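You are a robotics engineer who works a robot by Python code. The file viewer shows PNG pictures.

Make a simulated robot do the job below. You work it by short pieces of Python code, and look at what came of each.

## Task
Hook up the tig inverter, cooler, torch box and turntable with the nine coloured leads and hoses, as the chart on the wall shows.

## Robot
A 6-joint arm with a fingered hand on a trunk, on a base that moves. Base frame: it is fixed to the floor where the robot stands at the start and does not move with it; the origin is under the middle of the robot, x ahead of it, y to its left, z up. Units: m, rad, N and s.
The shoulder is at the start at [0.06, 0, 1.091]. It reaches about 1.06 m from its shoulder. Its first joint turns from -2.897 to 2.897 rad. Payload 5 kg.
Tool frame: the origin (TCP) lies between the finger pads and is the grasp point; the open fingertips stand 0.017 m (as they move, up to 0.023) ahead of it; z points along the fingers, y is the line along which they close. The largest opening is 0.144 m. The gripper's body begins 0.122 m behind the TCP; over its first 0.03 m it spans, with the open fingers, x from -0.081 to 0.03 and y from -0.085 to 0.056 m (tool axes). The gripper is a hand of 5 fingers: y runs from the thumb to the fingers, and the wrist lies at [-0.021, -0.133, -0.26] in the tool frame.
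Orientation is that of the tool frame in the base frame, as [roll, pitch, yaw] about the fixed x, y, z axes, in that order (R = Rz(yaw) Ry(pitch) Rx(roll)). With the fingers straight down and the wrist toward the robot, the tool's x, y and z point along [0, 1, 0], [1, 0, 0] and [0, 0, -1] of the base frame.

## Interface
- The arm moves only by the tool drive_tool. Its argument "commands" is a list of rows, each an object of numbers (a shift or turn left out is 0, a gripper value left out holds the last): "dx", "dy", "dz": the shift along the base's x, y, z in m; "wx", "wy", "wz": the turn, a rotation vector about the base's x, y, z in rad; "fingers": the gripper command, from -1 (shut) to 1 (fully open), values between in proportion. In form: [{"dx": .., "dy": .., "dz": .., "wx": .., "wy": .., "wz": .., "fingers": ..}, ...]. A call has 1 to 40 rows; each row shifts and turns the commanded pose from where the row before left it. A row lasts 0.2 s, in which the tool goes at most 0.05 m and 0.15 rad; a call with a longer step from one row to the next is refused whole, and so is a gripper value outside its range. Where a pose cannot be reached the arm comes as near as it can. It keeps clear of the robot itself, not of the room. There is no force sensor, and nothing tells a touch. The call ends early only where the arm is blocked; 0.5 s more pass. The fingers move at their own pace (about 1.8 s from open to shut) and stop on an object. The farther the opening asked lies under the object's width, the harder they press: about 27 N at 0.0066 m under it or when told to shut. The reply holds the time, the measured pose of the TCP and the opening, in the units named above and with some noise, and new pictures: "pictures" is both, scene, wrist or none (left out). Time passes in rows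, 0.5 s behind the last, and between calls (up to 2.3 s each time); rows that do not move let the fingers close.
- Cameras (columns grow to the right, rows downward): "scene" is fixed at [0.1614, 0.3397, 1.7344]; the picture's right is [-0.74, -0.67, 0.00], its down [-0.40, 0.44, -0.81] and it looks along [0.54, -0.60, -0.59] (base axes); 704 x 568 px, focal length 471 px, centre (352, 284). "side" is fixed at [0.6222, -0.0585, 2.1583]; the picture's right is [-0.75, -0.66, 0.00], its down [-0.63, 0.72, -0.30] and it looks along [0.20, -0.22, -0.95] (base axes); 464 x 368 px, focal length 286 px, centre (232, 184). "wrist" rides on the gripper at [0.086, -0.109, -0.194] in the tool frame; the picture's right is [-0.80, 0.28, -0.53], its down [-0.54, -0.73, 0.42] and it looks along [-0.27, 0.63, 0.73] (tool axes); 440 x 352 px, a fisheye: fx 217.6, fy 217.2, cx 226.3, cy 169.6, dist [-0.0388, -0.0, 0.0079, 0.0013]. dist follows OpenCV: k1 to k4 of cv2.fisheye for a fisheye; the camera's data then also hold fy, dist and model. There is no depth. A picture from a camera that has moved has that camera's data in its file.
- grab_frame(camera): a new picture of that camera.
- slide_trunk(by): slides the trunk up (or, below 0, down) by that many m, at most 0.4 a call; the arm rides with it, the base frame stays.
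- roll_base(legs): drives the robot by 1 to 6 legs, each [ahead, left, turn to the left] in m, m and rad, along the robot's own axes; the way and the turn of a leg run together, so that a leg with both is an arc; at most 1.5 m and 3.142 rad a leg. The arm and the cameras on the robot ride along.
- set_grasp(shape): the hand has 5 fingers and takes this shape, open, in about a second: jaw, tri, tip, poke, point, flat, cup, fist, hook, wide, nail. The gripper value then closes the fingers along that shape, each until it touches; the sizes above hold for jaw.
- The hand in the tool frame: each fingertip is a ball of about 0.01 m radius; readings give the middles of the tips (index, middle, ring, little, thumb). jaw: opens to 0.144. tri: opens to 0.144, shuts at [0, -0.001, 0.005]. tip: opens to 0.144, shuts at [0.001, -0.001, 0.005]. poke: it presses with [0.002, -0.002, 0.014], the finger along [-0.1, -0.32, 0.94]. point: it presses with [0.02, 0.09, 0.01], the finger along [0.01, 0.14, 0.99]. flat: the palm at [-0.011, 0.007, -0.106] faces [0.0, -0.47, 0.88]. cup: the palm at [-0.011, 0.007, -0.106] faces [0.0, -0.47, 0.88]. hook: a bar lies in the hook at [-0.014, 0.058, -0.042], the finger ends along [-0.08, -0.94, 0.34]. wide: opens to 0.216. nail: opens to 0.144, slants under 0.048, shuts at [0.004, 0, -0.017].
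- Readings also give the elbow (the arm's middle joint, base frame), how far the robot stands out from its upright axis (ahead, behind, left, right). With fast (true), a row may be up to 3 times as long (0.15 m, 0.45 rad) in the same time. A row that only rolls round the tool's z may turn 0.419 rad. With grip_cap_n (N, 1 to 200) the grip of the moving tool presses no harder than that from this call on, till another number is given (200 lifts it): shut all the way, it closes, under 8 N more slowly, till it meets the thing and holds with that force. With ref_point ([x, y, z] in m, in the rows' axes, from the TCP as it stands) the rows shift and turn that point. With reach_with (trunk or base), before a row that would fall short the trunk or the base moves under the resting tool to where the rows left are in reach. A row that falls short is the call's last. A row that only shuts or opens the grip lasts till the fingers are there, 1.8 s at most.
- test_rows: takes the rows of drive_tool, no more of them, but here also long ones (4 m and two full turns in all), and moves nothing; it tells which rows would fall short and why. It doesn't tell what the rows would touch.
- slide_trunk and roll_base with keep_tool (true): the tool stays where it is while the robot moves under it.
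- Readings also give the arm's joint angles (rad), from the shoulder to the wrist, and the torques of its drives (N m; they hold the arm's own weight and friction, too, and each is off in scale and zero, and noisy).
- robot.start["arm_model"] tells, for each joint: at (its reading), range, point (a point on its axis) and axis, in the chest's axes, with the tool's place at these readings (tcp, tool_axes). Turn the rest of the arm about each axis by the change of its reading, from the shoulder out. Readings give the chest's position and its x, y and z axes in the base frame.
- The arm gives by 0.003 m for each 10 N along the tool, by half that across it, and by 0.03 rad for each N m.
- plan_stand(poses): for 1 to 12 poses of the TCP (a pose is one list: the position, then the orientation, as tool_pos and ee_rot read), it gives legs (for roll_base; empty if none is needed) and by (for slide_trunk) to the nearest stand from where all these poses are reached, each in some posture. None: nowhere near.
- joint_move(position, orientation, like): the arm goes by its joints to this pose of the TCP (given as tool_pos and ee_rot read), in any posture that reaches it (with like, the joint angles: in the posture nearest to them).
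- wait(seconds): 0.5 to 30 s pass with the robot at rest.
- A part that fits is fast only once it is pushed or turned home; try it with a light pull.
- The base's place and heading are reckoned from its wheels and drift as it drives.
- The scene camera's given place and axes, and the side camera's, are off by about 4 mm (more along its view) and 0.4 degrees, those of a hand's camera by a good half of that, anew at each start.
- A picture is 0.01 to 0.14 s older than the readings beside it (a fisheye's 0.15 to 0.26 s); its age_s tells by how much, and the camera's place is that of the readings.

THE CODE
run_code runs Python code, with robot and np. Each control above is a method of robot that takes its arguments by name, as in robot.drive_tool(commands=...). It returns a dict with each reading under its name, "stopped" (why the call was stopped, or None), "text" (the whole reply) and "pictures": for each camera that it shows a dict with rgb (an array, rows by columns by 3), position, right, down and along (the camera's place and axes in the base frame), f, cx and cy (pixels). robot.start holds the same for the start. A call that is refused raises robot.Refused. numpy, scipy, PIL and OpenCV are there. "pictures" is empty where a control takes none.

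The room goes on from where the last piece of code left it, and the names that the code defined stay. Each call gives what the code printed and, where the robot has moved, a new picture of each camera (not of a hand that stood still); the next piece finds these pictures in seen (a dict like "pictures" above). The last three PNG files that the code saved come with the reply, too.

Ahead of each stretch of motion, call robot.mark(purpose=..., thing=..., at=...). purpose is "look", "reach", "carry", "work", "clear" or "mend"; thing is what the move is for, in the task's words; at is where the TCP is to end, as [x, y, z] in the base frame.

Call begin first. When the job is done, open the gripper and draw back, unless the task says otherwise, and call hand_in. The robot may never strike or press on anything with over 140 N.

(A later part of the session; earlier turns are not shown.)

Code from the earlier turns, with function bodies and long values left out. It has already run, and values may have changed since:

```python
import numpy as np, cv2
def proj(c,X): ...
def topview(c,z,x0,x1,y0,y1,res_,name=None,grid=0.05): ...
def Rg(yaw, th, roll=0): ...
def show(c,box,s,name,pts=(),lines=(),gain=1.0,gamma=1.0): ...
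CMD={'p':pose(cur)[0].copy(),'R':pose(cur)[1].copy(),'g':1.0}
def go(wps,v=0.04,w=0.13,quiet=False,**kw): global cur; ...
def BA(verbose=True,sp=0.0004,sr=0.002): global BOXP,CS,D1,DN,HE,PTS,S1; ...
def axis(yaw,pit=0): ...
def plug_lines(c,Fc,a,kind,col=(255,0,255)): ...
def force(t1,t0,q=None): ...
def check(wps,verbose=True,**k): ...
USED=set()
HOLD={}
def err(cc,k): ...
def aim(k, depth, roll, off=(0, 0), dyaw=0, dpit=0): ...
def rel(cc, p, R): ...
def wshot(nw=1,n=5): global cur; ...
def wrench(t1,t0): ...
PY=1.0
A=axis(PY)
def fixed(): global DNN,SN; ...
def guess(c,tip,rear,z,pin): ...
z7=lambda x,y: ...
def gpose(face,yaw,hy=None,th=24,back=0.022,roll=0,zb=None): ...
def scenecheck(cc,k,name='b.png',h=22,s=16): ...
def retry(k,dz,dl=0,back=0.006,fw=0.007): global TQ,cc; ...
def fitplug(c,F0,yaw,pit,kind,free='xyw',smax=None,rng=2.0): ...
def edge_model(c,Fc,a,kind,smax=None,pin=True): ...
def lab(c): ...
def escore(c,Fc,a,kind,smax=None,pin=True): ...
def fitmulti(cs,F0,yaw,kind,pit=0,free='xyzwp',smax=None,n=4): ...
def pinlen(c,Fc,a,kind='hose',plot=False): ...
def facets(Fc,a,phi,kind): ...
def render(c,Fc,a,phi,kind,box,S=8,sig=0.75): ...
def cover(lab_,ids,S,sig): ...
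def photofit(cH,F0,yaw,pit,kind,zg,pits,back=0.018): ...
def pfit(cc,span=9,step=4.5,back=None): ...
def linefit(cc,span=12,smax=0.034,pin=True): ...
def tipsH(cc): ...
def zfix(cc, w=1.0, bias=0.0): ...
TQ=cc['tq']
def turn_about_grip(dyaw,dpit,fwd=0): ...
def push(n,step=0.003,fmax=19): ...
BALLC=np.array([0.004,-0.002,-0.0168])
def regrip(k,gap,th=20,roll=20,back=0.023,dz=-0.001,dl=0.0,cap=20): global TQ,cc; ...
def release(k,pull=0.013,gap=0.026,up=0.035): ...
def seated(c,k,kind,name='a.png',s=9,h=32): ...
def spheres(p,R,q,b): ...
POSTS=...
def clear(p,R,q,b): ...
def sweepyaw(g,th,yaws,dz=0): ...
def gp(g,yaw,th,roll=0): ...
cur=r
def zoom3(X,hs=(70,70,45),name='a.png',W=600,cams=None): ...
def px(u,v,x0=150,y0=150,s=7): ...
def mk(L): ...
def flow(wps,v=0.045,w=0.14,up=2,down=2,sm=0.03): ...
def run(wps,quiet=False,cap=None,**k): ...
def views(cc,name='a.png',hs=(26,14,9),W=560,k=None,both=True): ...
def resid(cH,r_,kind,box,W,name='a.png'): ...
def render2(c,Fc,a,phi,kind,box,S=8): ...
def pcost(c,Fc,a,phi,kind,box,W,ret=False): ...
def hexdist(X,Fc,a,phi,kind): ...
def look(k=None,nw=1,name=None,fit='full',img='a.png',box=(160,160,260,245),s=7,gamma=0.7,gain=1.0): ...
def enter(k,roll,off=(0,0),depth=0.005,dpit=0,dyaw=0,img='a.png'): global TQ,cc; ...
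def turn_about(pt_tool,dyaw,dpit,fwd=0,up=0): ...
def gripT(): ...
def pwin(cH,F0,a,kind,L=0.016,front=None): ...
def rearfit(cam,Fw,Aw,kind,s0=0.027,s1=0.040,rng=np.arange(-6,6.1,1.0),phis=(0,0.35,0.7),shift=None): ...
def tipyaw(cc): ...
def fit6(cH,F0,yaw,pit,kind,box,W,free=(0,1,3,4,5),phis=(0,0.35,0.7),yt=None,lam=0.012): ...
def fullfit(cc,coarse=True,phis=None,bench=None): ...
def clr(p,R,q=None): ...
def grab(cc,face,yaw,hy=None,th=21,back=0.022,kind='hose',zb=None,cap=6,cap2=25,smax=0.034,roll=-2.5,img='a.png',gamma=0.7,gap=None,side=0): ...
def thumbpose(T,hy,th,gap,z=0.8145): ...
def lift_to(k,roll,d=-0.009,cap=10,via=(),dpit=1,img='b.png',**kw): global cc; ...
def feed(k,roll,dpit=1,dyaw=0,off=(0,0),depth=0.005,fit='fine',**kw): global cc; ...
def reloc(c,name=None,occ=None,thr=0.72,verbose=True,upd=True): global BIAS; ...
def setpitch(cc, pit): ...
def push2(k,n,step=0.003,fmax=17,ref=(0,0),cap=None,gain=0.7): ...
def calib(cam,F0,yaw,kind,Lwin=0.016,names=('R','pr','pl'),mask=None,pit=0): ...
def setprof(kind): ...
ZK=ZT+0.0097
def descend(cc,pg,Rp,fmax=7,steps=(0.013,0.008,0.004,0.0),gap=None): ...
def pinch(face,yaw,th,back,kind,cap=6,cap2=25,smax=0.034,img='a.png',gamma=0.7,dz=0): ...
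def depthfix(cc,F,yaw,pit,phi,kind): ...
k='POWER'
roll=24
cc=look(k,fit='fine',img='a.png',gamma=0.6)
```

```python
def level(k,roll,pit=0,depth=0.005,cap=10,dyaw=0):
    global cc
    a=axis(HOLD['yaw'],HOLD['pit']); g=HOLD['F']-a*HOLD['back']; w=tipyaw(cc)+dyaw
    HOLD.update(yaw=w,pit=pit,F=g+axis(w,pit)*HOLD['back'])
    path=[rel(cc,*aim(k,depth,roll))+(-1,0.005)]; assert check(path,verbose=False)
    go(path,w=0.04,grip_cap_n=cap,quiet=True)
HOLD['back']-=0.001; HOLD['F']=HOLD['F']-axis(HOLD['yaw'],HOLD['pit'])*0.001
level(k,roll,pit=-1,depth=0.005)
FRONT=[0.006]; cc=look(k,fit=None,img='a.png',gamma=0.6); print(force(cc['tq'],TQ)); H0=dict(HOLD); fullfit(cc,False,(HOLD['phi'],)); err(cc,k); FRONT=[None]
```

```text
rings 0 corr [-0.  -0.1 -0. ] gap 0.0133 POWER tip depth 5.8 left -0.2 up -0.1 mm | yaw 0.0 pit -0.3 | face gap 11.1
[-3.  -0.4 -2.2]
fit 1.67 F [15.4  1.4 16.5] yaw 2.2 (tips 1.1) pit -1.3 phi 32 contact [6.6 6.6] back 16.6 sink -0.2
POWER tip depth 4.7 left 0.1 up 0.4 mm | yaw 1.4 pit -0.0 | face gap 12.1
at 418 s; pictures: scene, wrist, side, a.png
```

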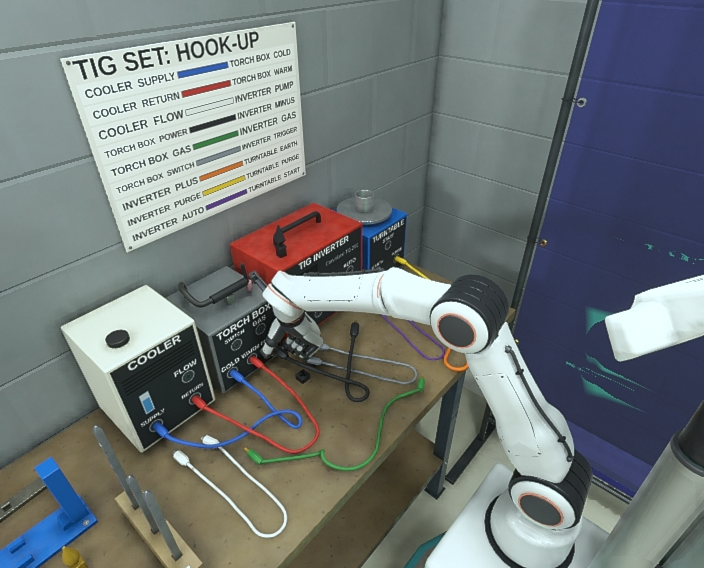

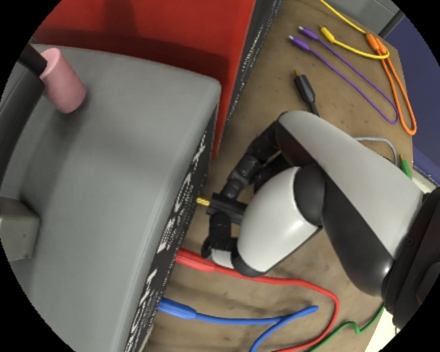

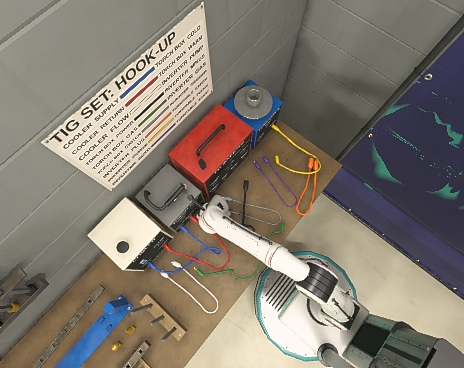

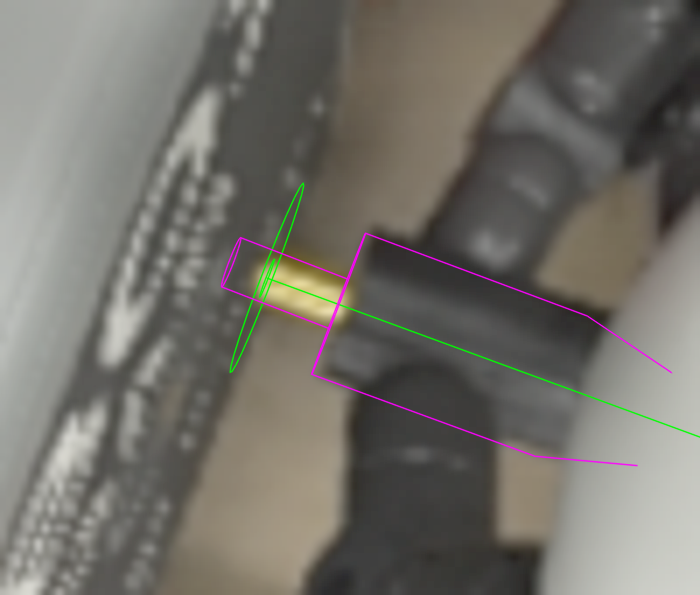

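```python
import inspect
print(k, roll, cur['finger_gap'], cur['tool_pos'], CMD['p'])
cc=look(k,fit=None)
c=robot.grab_frame(camera='scene')
from PIL import Image
Image.fromarray(c['pictures']['scene']['rgb']).resize((1408,1136),Image.LANCZOS).save('b.png')
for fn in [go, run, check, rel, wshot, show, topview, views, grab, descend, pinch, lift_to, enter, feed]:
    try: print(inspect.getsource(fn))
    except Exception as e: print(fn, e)
```

```text
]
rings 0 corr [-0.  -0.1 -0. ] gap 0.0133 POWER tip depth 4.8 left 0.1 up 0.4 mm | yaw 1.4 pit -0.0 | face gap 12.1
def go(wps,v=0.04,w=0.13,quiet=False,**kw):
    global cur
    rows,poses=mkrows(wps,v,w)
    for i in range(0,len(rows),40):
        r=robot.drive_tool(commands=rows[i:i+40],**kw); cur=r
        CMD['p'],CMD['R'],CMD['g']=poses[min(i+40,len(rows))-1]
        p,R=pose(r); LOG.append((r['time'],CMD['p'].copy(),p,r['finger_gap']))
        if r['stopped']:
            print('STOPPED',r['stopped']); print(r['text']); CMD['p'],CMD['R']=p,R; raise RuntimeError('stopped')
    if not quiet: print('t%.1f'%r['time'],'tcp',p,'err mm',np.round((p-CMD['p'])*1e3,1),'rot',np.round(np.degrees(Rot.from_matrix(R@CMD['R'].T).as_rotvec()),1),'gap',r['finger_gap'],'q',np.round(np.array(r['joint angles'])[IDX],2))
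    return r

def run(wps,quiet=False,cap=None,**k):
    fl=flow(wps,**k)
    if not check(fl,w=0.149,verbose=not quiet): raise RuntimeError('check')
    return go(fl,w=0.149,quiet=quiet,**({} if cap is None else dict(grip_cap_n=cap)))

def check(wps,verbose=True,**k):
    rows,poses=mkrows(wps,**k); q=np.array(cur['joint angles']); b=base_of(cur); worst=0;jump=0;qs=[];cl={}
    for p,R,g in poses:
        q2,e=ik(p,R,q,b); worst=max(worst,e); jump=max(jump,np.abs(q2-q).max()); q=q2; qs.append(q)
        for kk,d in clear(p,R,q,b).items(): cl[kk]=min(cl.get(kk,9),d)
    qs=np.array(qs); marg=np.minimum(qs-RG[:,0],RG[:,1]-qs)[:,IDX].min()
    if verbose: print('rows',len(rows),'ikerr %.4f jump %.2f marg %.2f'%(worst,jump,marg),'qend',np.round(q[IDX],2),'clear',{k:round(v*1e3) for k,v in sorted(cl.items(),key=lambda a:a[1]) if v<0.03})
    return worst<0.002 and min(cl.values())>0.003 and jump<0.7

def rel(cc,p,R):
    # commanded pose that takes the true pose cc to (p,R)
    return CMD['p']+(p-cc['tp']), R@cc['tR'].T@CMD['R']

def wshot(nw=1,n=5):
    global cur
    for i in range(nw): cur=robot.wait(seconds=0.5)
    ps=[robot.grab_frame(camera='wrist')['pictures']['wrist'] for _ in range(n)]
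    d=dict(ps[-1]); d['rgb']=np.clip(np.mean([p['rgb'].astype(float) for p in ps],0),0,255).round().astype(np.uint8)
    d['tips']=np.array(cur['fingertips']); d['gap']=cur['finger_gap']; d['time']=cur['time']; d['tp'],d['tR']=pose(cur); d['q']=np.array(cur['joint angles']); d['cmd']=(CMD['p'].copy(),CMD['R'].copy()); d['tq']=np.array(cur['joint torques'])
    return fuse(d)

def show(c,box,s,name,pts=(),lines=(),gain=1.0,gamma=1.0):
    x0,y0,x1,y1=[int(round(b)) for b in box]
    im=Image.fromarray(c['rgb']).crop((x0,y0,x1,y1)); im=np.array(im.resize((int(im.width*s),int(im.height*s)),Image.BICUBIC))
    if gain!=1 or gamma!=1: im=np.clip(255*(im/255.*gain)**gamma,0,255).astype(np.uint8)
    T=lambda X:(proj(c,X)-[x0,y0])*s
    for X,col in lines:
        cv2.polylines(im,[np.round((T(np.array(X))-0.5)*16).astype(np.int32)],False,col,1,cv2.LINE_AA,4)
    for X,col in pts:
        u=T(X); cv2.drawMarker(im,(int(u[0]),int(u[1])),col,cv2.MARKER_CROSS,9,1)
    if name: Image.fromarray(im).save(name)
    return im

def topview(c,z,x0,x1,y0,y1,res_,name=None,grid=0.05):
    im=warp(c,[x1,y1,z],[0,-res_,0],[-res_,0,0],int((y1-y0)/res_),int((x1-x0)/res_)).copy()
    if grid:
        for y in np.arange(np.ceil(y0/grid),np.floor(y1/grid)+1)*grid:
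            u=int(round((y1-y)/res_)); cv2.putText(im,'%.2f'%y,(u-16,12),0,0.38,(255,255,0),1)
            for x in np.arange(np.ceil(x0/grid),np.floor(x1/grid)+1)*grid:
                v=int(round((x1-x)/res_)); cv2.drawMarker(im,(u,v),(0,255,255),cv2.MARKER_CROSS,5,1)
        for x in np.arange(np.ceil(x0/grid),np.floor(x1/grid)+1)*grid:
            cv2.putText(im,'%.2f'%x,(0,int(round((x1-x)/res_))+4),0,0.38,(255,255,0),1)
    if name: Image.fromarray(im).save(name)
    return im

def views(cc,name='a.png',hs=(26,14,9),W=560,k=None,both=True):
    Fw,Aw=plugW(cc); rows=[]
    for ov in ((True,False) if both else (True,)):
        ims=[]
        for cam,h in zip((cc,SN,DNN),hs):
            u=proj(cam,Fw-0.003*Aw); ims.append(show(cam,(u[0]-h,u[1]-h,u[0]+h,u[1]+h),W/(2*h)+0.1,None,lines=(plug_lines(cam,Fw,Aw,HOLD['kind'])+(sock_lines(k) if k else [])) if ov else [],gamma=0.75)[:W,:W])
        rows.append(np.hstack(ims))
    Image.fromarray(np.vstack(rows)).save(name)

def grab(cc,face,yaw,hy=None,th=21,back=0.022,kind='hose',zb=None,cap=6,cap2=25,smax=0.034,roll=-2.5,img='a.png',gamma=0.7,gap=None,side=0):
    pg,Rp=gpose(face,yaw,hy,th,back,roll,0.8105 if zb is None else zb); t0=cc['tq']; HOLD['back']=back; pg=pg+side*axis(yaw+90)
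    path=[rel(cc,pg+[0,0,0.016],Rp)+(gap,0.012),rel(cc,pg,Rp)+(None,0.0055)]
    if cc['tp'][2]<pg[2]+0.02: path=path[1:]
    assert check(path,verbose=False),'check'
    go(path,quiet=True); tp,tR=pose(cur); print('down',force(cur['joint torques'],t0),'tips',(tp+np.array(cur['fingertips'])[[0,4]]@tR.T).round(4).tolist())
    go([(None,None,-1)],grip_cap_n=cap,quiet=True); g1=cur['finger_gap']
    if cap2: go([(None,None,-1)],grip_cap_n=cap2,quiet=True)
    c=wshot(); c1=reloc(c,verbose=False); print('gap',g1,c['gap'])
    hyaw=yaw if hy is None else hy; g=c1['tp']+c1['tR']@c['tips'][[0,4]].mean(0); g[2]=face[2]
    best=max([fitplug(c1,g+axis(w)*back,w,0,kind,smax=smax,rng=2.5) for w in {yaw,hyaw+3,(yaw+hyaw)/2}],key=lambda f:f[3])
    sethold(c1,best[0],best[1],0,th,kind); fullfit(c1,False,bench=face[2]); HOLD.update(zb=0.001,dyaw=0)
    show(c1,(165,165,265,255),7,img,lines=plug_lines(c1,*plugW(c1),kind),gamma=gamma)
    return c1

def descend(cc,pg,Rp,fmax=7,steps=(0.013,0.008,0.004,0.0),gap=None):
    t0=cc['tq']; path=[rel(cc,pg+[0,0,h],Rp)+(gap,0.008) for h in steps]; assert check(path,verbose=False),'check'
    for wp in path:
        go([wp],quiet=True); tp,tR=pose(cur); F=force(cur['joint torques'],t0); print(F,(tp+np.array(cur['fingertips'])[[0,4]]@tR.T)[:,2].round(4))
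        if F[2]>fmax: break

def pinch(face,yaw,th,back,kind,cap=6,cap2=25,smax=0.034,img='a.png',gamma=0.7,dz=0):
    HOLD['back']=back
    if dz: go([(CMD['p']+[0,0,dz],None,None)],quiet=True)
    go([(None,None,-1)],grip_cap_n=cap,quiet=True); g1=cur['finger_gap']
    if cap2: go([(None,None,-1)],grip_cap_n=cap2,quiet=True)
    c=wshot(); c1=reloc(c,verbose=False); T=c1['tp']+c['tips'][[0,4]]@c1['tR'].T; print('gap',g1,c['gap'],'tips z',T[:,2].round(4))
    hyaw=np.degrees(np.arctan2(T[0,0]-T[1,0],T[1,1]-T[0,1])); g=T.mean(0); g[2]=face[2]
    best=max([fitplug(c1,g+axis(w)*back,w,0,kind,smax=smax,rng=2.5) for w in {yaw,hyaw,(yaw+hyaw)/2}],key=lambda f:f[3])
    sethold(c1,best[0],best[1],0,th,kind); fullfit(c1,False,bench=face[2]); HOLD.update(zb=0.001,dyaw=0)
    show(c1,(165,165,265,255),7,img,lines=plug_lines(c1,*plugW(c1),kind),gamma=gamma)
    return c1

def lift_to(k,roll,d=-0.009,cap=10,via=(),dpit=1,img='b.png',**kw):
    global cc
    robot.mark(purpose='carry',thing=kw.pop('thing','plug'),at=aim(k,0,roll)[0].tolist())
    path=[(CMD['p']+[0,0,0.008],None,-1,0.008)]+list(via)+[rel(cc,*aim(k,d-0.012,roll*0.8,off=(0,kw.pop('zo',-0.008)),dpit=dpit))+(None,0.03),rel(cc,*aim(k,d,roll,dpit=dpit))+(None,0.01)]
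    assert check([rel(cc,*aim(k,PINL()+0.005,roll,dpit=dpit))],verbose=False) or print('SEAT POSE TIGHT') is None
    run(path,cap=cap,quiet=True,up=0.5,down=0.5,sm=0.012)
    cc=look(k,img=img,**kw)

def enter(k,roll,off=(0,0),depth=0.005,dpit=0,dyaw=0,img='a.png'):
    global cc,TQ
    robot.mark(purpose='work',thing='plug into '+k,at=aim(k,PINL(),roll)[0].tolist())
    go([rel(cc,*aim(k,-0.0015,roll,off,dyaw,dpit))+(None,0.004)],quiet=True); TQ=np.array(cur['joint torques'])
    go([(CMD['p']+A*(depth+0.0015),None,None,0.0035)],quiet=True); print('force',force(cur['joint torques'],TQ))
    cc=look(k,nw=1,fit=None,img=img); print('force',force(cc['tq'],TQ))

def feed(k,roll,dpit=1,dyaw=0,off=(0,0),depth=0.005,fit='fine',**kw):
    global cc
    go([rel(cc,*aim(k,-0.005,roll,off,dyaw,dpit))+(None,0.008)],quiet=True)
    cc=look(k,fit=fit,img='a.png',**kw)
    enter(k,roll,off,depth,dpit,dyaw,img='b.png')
at 419 s; pictures: scene, wrist, side, a.png, b.png
```

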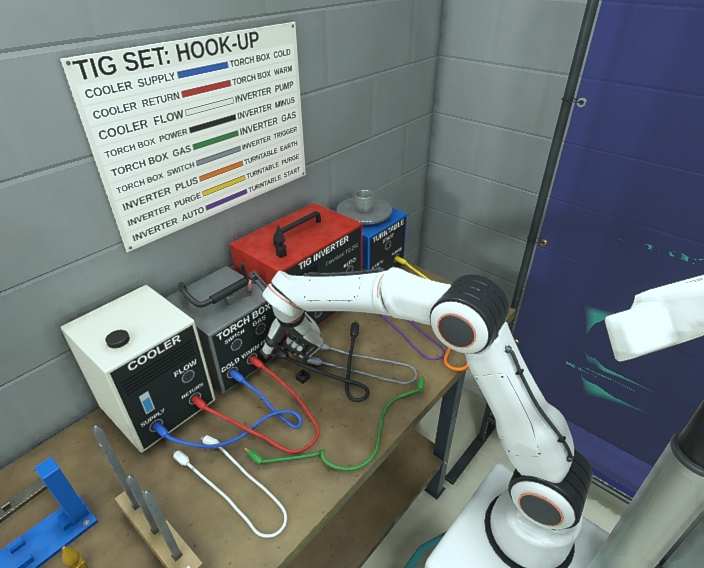

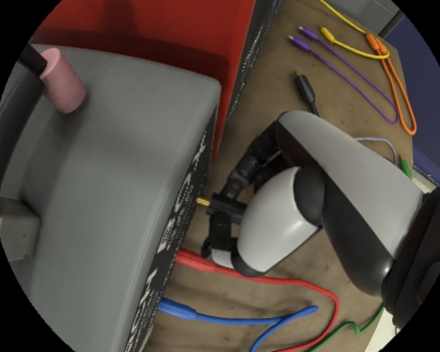

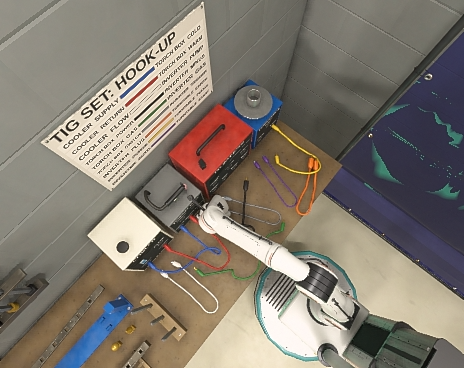

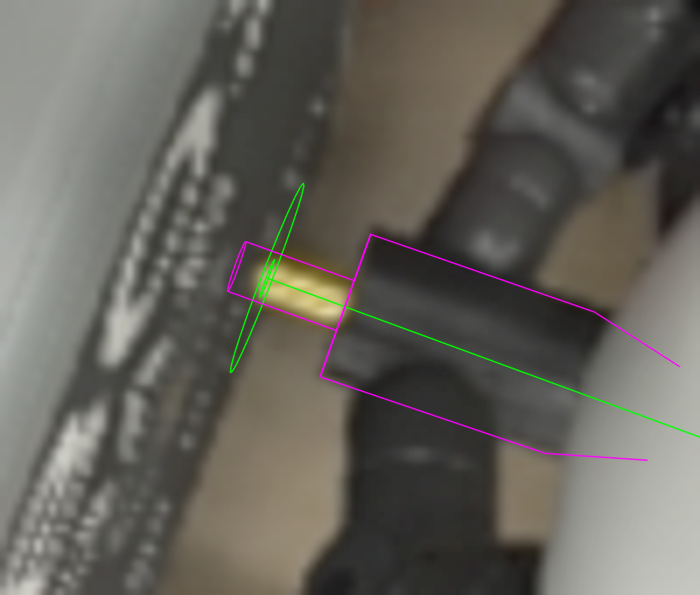

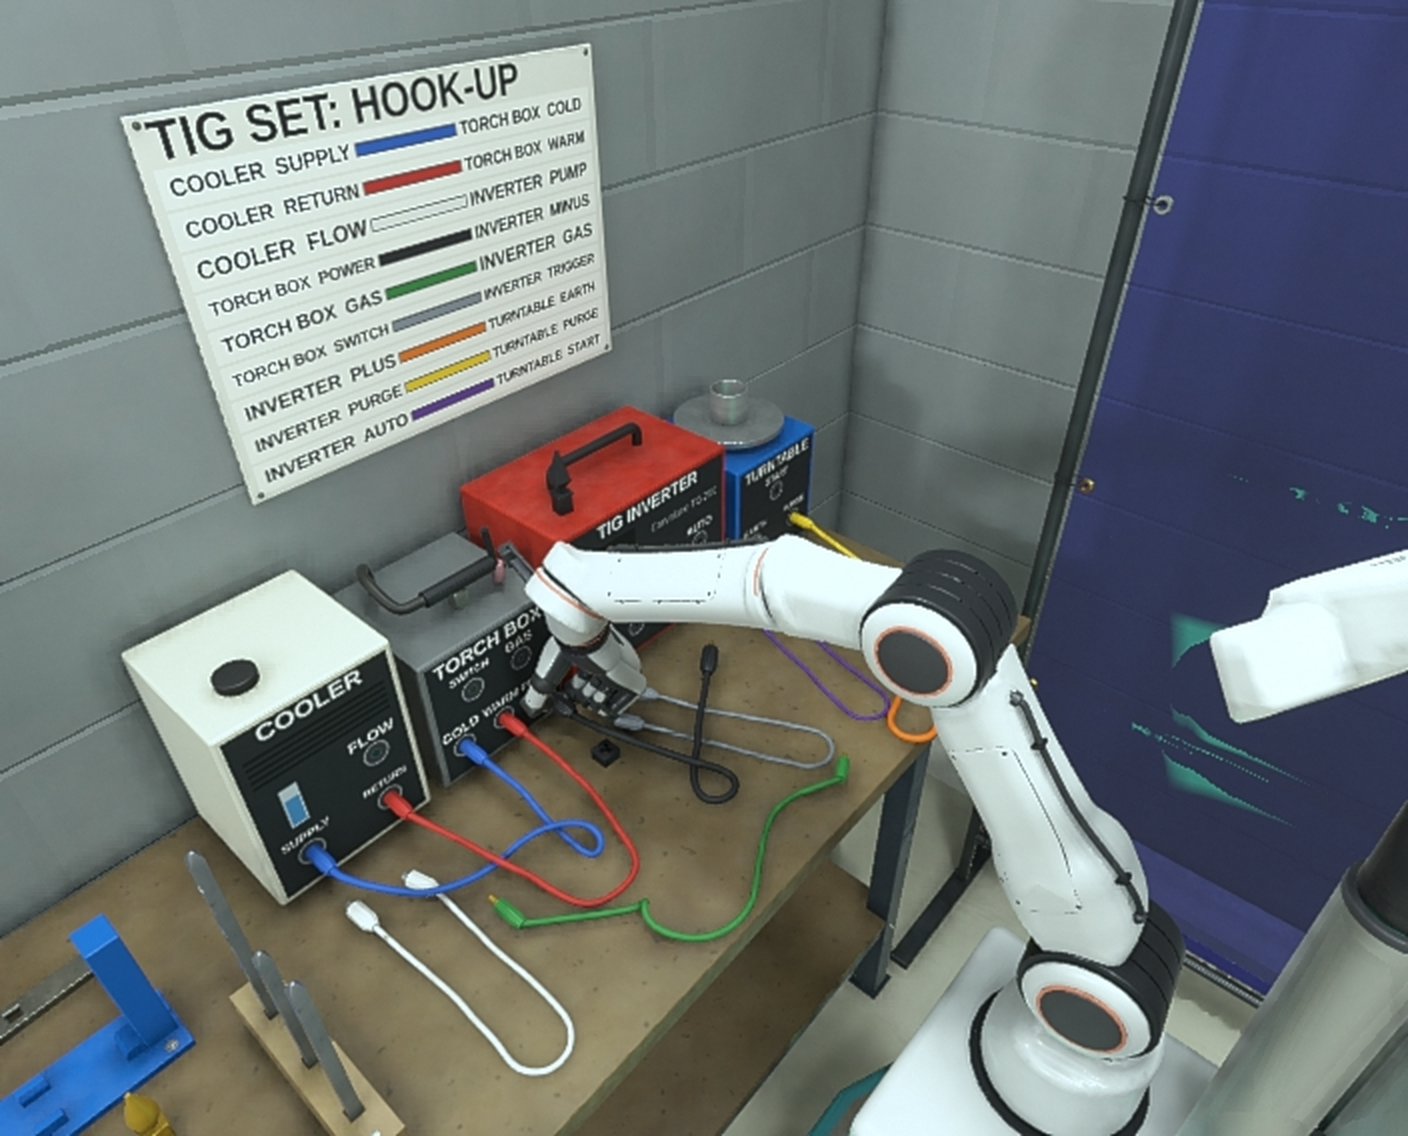

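```python
robot.mark(purpose='work',thing='black lead plug into torch box POWER',at=(CMD['p']+A*0.015).tolist())
print(check([(CMD['p']+A*0.016,None,None)]))
TQ=np.array(cur['joint torques'])
push2(k,5,cap=27,fmax=18)
cc=look(k,fit=None)
```

```text
rows 1 ikerr 0.0000 jump 0.06 marg 1.11 qend [-0.12  0.51  1.45 -0.65  1.12  1.73] clear {'thumb-torch': 19, 'knuckle-inv': 20, 'cam-torchcap': 26}
True
[-3.9 -1.1 -1.6] off [-0.8  0.7] face gap 12.3 gap 0.0126
[ 1.  -2.1 -2.9] off [-1.4 -1.7] face gap 8.3 gap 0.0108
[-2.2 -2.7 -0.4] off [-1.8 -2. ] face gap 5.6 gap 0.0118
[-7.8 -0.7  2.5] off [1.2 0.8] face gap 4.2 gap 0.0124
[-10.9   0.    4.4] off [0.4 1. ] face gap 1.4 gap 0.0126
rings 0 corr [-0.  -0.1 -0. ] gap 0.0126 POWER tip depth 15.0 left 2.6 up -0.1 mm | yaw 1.4 pit 0.2 | face gap 1.9
at 422 s; pictures: scene, wrist, side, a.png
```

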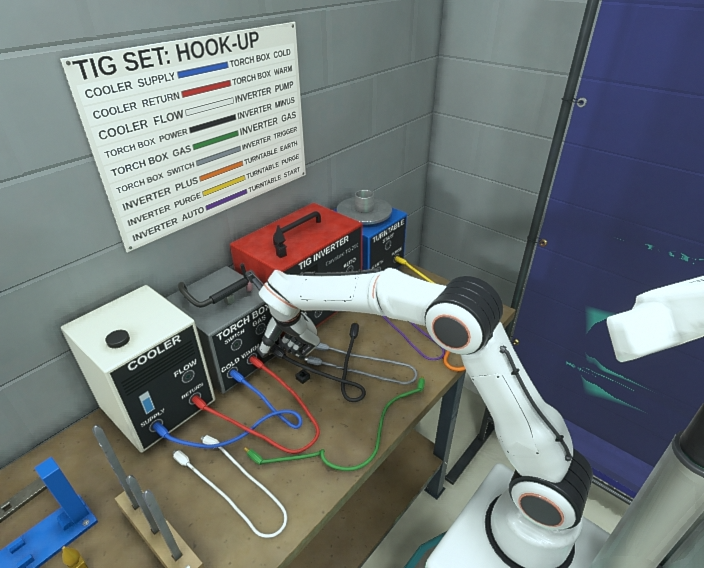

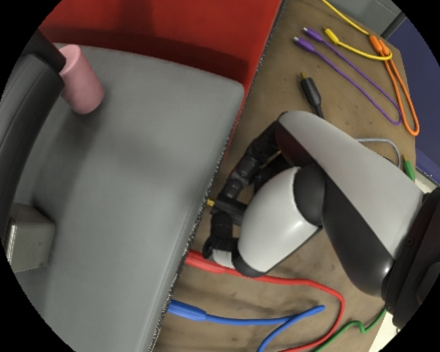

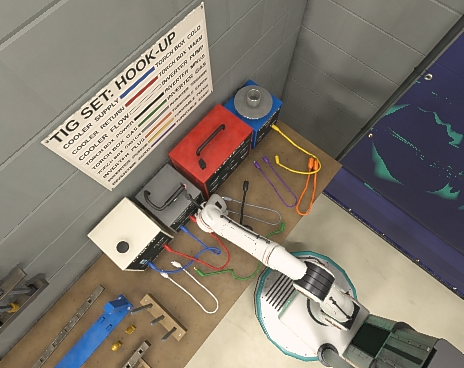

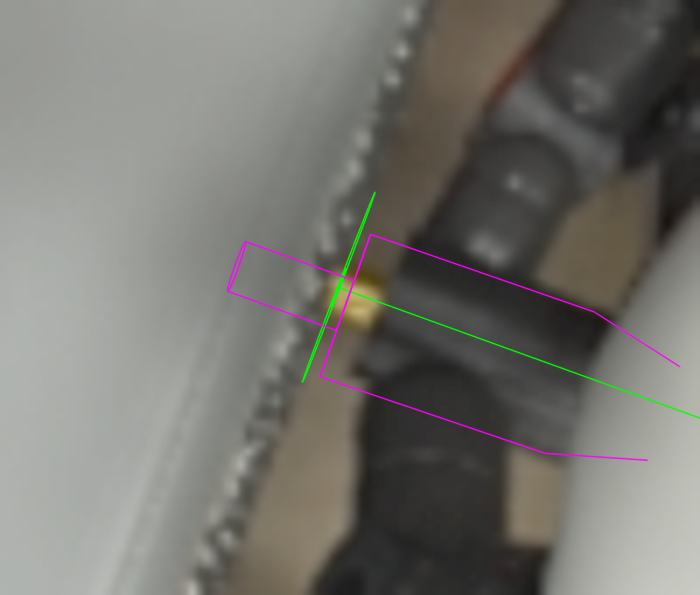

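```python
push2(k,3,step=0.0028,fmax=20)
cc=look(k,fit=None); print(force(cc['tq'],TQ), cur['fingertips'])
```

```text
[-10.8   0.4   1.5] off [ 1.8 -0.1] face gap -0.2 gap 0.0125
[-13.6   3.2   1.9] off [ 1.2 -0.4] face gap -0.8 gap 0.0124
[-9.9  3.2 -1. ] off [ 0.8 -0.9] face gap -5.0 gap 0.0123
rings 0 corr [-0.  -0.1 -0. ] gap 0.0123 POWER tip depth 22.0 left 0.6 up -0.5 mm | yaw 1.3 pit 0.1 | face gap -5.2
[-10.1   2.8  -0.6] [[0.0038, 0.0162, -0.0159], [-0.0117, -0.0044, -0.0831], [-0.0366, -0.0059, -0.093], [-0.0535, -0.0081, -0.1001], [0.0038, -0.0187, -0.018]]
at 424 s; pictures: scene, wrist, side, a.png
```

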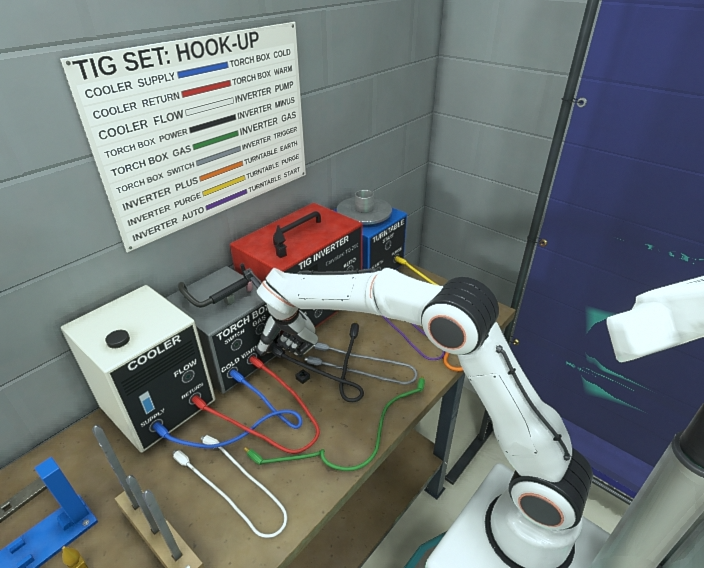

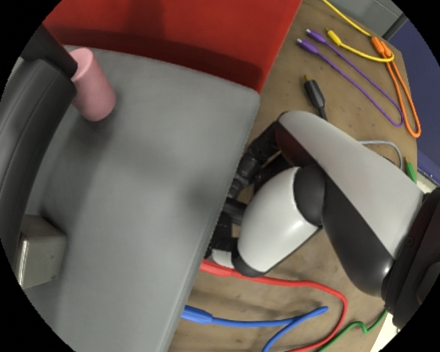

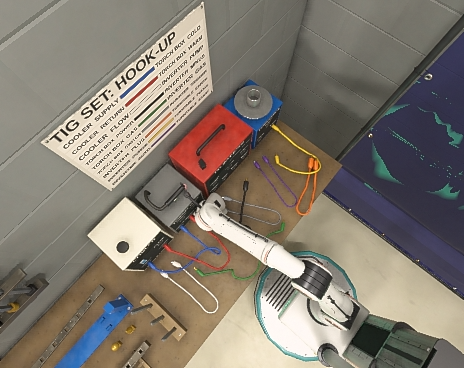

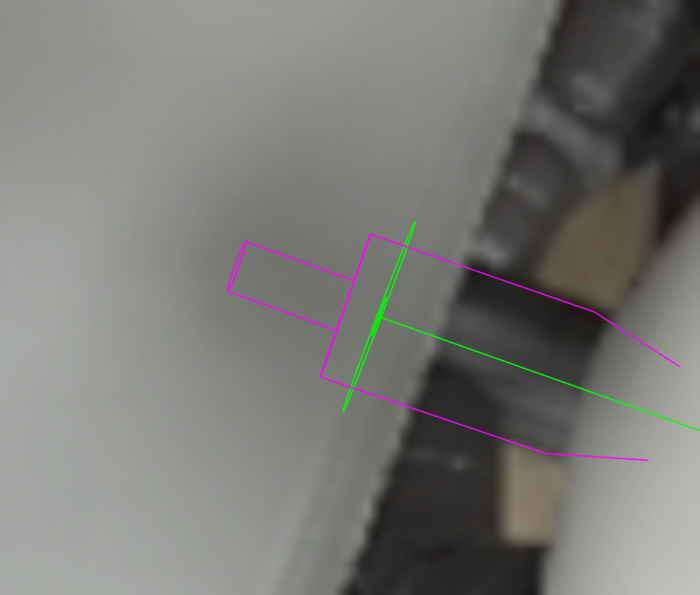

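```python
push2(k,2,step=0.0025,fmax=16)
x0=cur['tool_pos'][0]
go([(CMD['p']-A*0.015,None,None,0.0045)],quiet=True); print('pull',force(cur['joint torques'],TQ),'moved %.1f'%((cur['tool_pos'][0]-x0)*1e3))
cc=look(k,fit=None); print(force(cc['tq'],TQ))
```

```text
[-14.3  -0.1  -1.8] off [-0.2 -1. ] face gap -5.9 gap 0.0122
[-27.2  -0.4  -3.7] off [-0.1  0.2] face gap -3.3 gap 0.0124
pull [ 6.  -2.7 -8.4] moved -2.2
rings 0 corr [-0.  -0.1 -0. ] gap 0.0105 POWER tip depth 18.0 left 0.9 up -1.9 mm | yaw 0.6 pit -0.7 | face gap -1.1
[ 6.7 -2.3 -8.4]
at 427 s; pictures: scene, wrist, side, a.png
```

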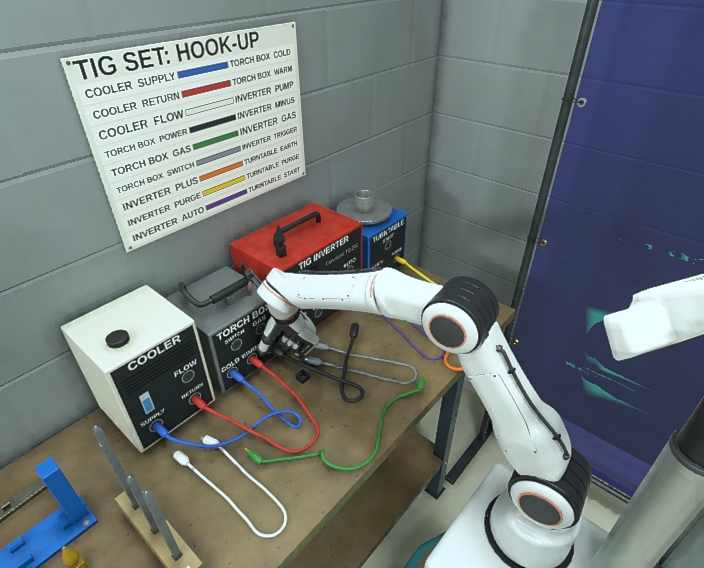

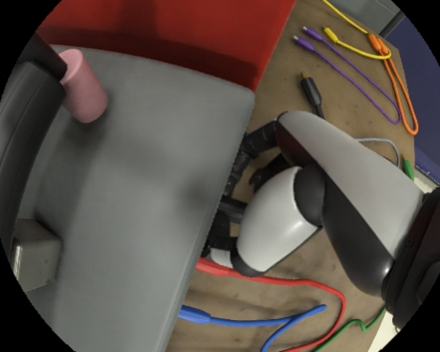

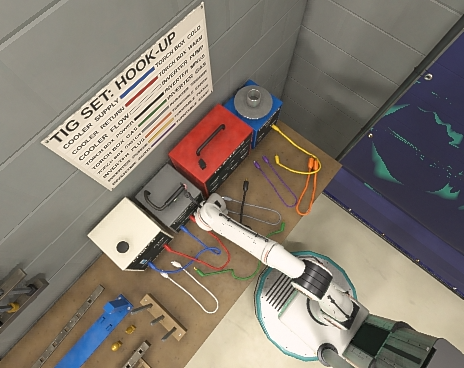

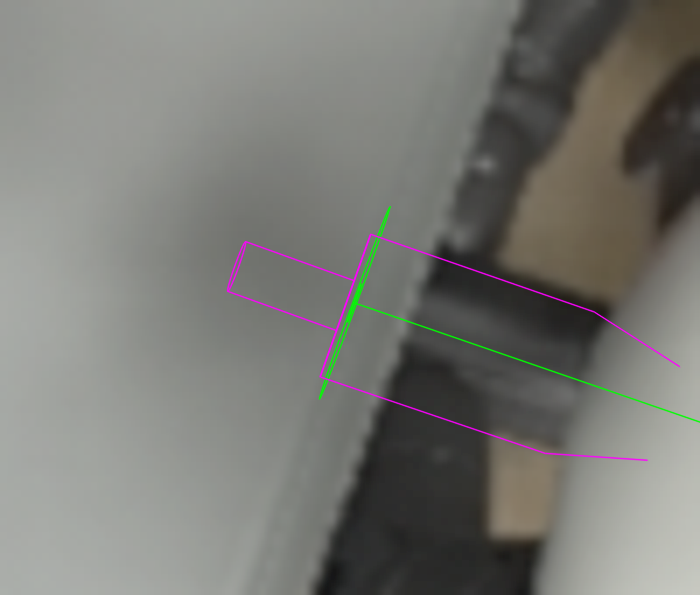

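```python
fixed()
topview(SN,ZK,0.5,0.98,-0.85,0.2,0.0008,'a.png'); topview(DNN,ZK,0.5,0.98,-0.85,0.2,0.0008,'b.png')
```

```text
at 427 s; pictures: a.png, b.png
```

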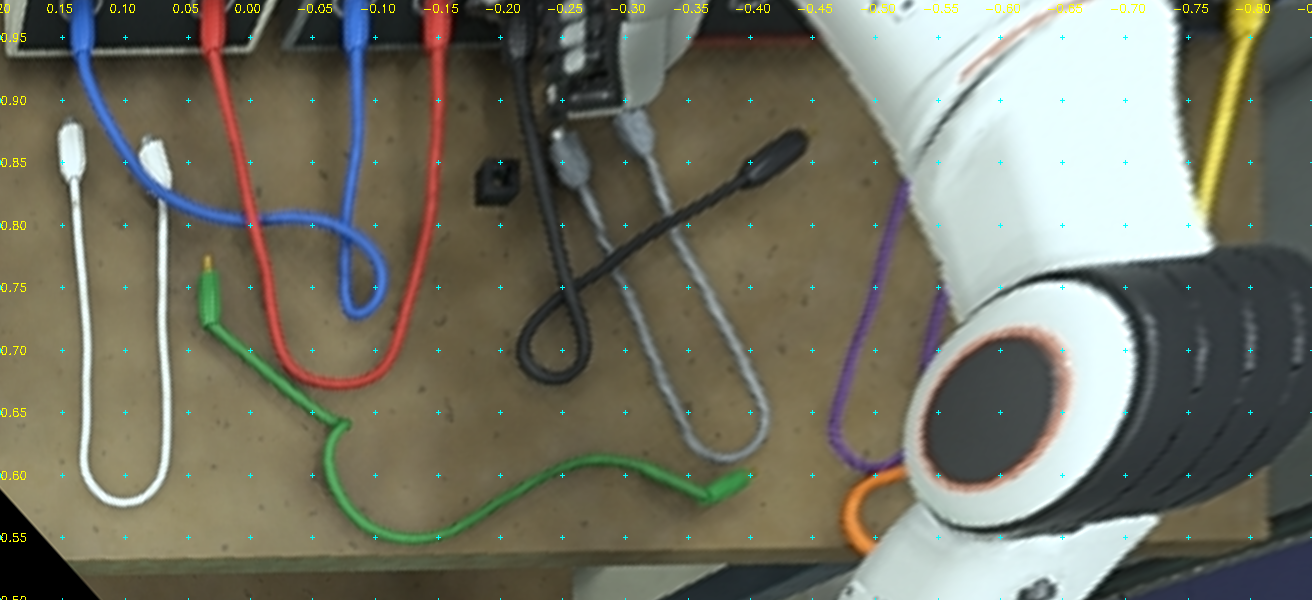

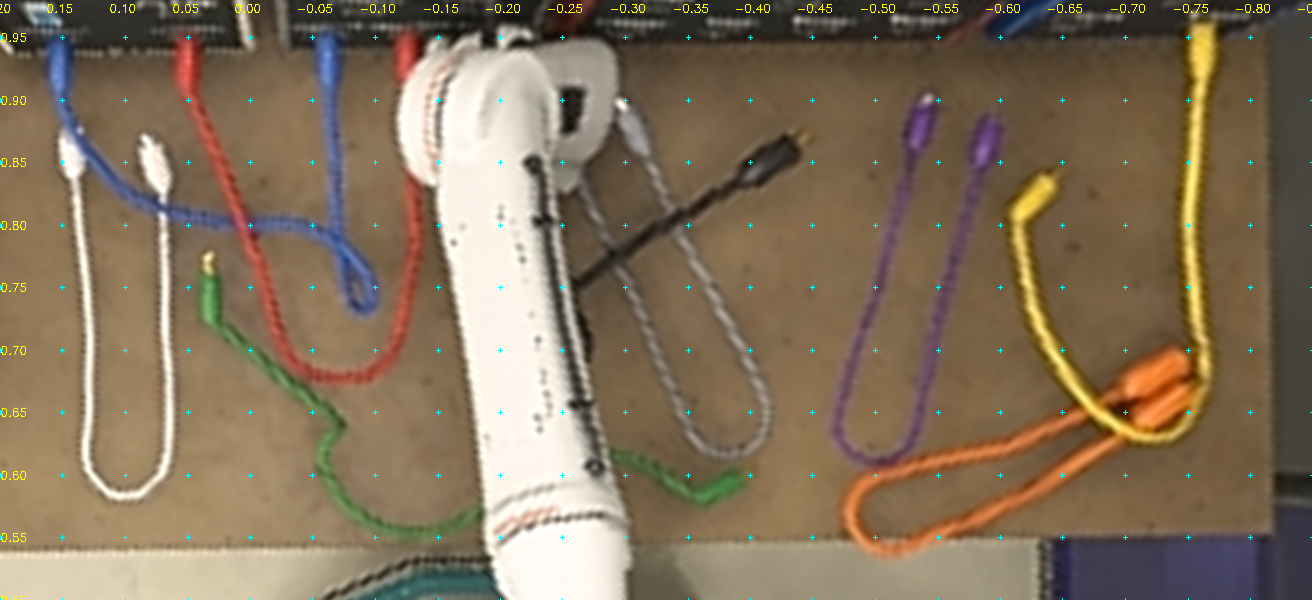

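```python
print(POSTS)
f=fitmulti([SN,DNN,cc],[0.865,-0.437,ZK],-56,'power',free='xyw',n=6); print(f)
FK,wK=f[0],f[1]
ims=[]
for cam,h in zip((cc,SN,DNN),(30,25,16)):
    u=proj(cam,FK-axis(wK)*0.015); ims.append(show(cam,(u[0]-h,u[1]-h,u[0]+h,u[1]+h),560/(2*h)+0.1,None,lines=plug_lines(cam,FK,axis(wK),'power'),gamma=0.75)[:560,:560])
Image.fromarray(np.hstack(ims)).save('a.png')
q0=np.array(cur['joint angles'])
for hy in (-56,-48,-40,-32,-25):
    print(hy,[(th,)+clr(*gpose(FK,wK,hy,th,0.027,-2.5,0.8115))[2:] for th in (20,25,30,35,40)])
for roll_ in (0,5,10,20,25,30,35):
    print('MINUS roll',roll_,[(th,)+clr(PTS['MINUS']-A*0.018-Rg(PY,th,roll_)@BALLC,Rg(PY,th,roll_))[2:] for th in (18,22,26,30,35)])
```

```text
{'finial': (array([ 0.993, -0.294,  1.165]), 0.016), 'torchcap': (array([ 1.   , -0.182,  1.1  ]), 0.012), 'torchbody': (array([ 1.  , -0.11,  1.06]), 0.015), 'torchbody2': (array([ 1.  , -0.06,  1.06]), 0.015), 'plate': (array([ 1.045, -0.69 ,  1.035]), 0.09)}
(array([ 0.864 , -0.4337,  0.8132]), np.float64(-54.50847652510221), 0.0, np.float64(4.794229139670101))
-56 [(20, 'cam-inv', -19), (25, 'cam-inv', -19), (30, 'cam-inv', -17), (35, 'cam-inv', -7), (40, 'cam-inv', 3)]
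-48 [(20, 'cam-inv', -19), (25, 'cam-inv', -16), (30, 'cam-inv', -4), (35, 'cam-inv', 7), (40, 'cam-inv', 19)]
-40 [(20, 'cam-inv', -17), (25, 'cam-inv', -4), (30, 'cam-inv', 10), (35, 'cam-inv', 23), (40, 'cam-inv', 37)]
-32 [(20, 'cam-inv', -5), (25, 'cam-inv', 10), (30, 'cam-inv', 25), (35, 'cam-inv', 40), (40, 'cam-inv', 55)]
-25 [(20, 'cam-inv', 7), (25, 'cam-inv', 23), (30, 'cam-inv', 39), (35, 'cam-inv', 56), (40, 'cam-inv', 71)]
MINUS roll 0 [(18, 'knuckle-inv', 19), (22, 'thumb-inv', 25), (26, 'thumb-inv', 29), (30, 'thumb-inv', 34), (35, 'thumb-inv', 39)]
MINUS roll 5 [(18, 'knuckle-inv', 19), (22, 'thumb-inv', 25), (26, 'thumb-inv', 29), (30, 'thumb-inv', 33), (35, 'thumb-inv', 39)]
MINUS roll 10 [(18, 'cam-inv', 11), (22, 'cam-inv', 12), (26, 'cam-inv', 19), (30, 'cam-inv', 29), (35, 'thumb-inv', 39)]
MINUS roll 20 [(18, 'cam-inv', 1), (22, 'cam-inv', 4), (26, 'cam-inv', 12), (30, 'cam-inv', 23), (35, 'thumb-inv', 39)]
MINUS roll 25 [(18, 'cam-inv', 4), (22, 'cam-inv', 6), (26, 'cam-inv', 14), (30, 'cam-inv', 25), (35, 'thumb-inv', 39)]
MINUS roll 30 [(18, 'cam-inv', 4), (22, 'cam-inv', 7), (26, 'cam-inv', 14), (30, 'cam-inv', 25), (35, 'thumb-inv', 39)]
MINUS roll 35 [(18, 'cam-inv', 3), (22, 'cam-inv', 5), (26, 'cam-inv', 13), (30, 'cam-inv', 24), (35, 'thumb-inv', 39)]
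at 427 s; pictures: a.png
```

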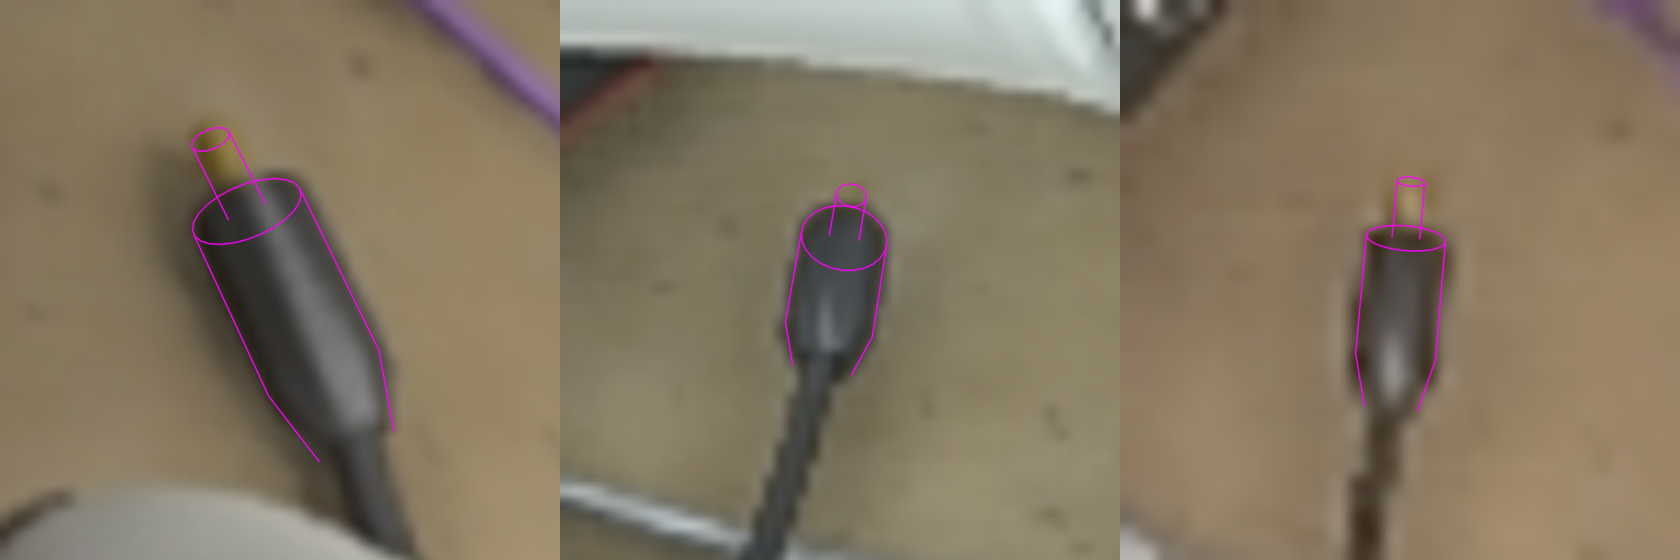

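```python
USED.add('POWER')
robot.mark(purpose='clear',thing='black plug in torch box POWER',at=(CMD['p']-CMD['R'][:,2]*0.035).tolist())
go([(CMD['p']+A*0.004,None,0.031)],quiet=True)
go([(CMD['p']-CMD['R'][:,2]*0.035-A*0.008,None,None,0.02)],quiet=True)
hy=-30; th=24
pg,Rp=gpose(FK,wK,hy,th,0.025,-1.5,0.8115); print(clr(pg,Rp)[2:])
robot.mark(purpose='reach',thing='second plug of the black lead',at=pg.tolist())
run([gp([0.875,-0.26,0.915],-8,24,14)+(0.034,),gp([0.845,-0.38,0.885],-26,24,2)+(None,),(pg+[0,0,0.035],Rp,None,0.03)])
cc=reloc(wshot(),verbose=True); fixed()
f=fitmulti([SN,DNN,cc],FK,wK,'power',free='xyw',n=4); print(f); f1=fitplug(cc,FK,wK,0,'power'); print(f1)
u=proj(cc,FK-axis(wK)*0.02); show(cc,(u[0]-50,u[1]-50,u[0]+50,u[1]+50),7,'a.png',lines=plug_lines(cc,f1[0],axis(f1[1]),'power'),gamma=0.7)
seated(SN,'POWER','power','b.png',s=10,h=30);
```

```text
('cam-inv', 11)
rows 9 ikerr 0.0000 jump 0.13 marg 0.80 qend [ 0.    0.55  1.57 -1.26  1.45  2.2 ] clear {'cam-inv': 11}
t430.9 tcp [ 0.8547 -0.4129  0.8302] err mm [1.8 3.  0.6] rot [0.1 0.1 0. ] gap 0.0338 q [-0.    0.55  1.56 -1.25  1.46  2.19]
reloc [ 0.3  0.8  0.1 -0.5  0.   0.3] IGAS:0.83(0.0,-0.2) IPURGE:0.74(-0.0,-0.1) TRIGGER:0.92(0.0,-0.0) AUTO:0.78(-0.0,0.2)
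(array([ 0.8644, -0.4351,  0.8132]), np.float64(-54.724094034566896), 0.0, np.float64(3.2979014565413465))
(array([ 0.8649, -0.4354,  0.8132]), np.float64(-53.34546258322775), 0.0, np.float64(3.3443876183525543))
at 431 s; pictures: scene, wrist, side, a.png, b.png
```

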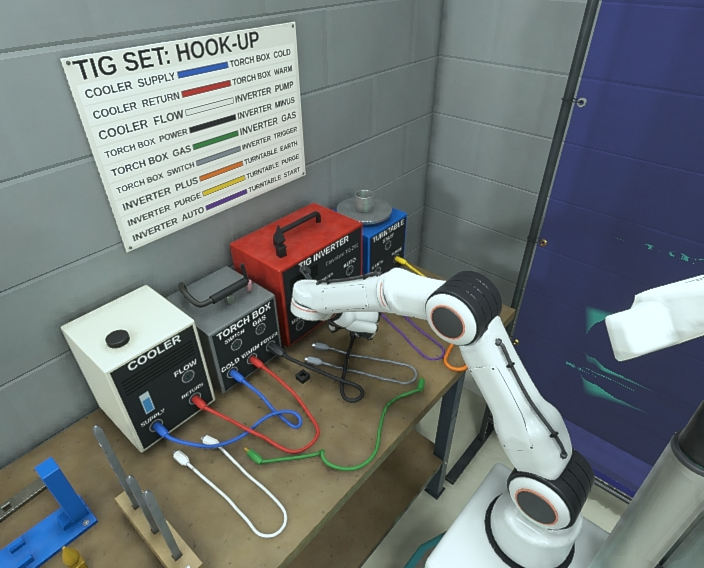

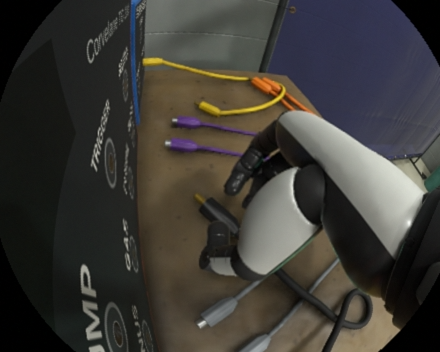

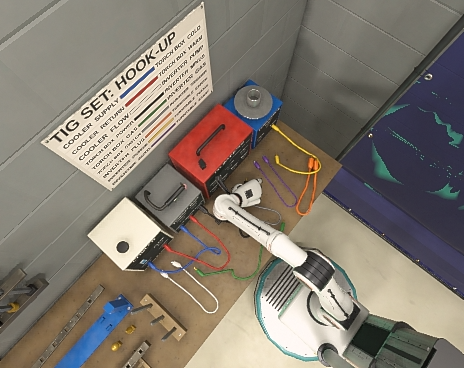

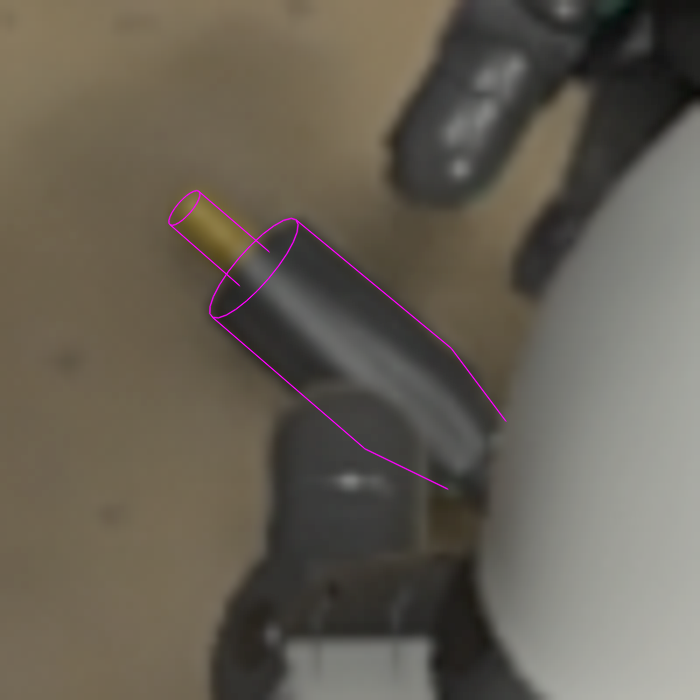

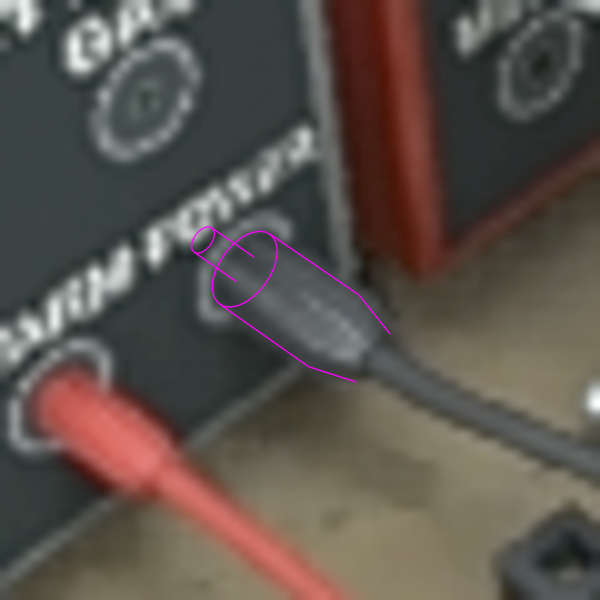

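```python
FK,wK=f1[0],-54
pg,Rp=gpose(FK,wK,hy,th,0.025,-1.5,0.8118); pg=pg-0.001*axis(hy+90)
descend(cc,pg,Rp,steps=(0.012,0.005,0.0))
cc=pinch(FK,-40,th,0.025,'power',smax=0.04)
```

```text
[ 2.6 -0.4 -2.3] [0.8172 0.8193]
[ 2.  -1.2 -1.6] [0.8135 0.8156]
[-1.   0.4  5. ] [0.812  0.8118]
gap 0.0251 0.0192 tips z [0.8113 0.8122]
bench: dz bias 1.7 dyaw -14.3
bench: dz bias 1.7 dyaw -14.3
fit 2.01 F [22.  -5.3 18.4] yaw -11.2 (tips 3.1) pit -0.4 phi 51 contact [8.8 8.8] back 26.8 sink -1.4
at 436 s; pictures: scene, wrist, side, a.png
```

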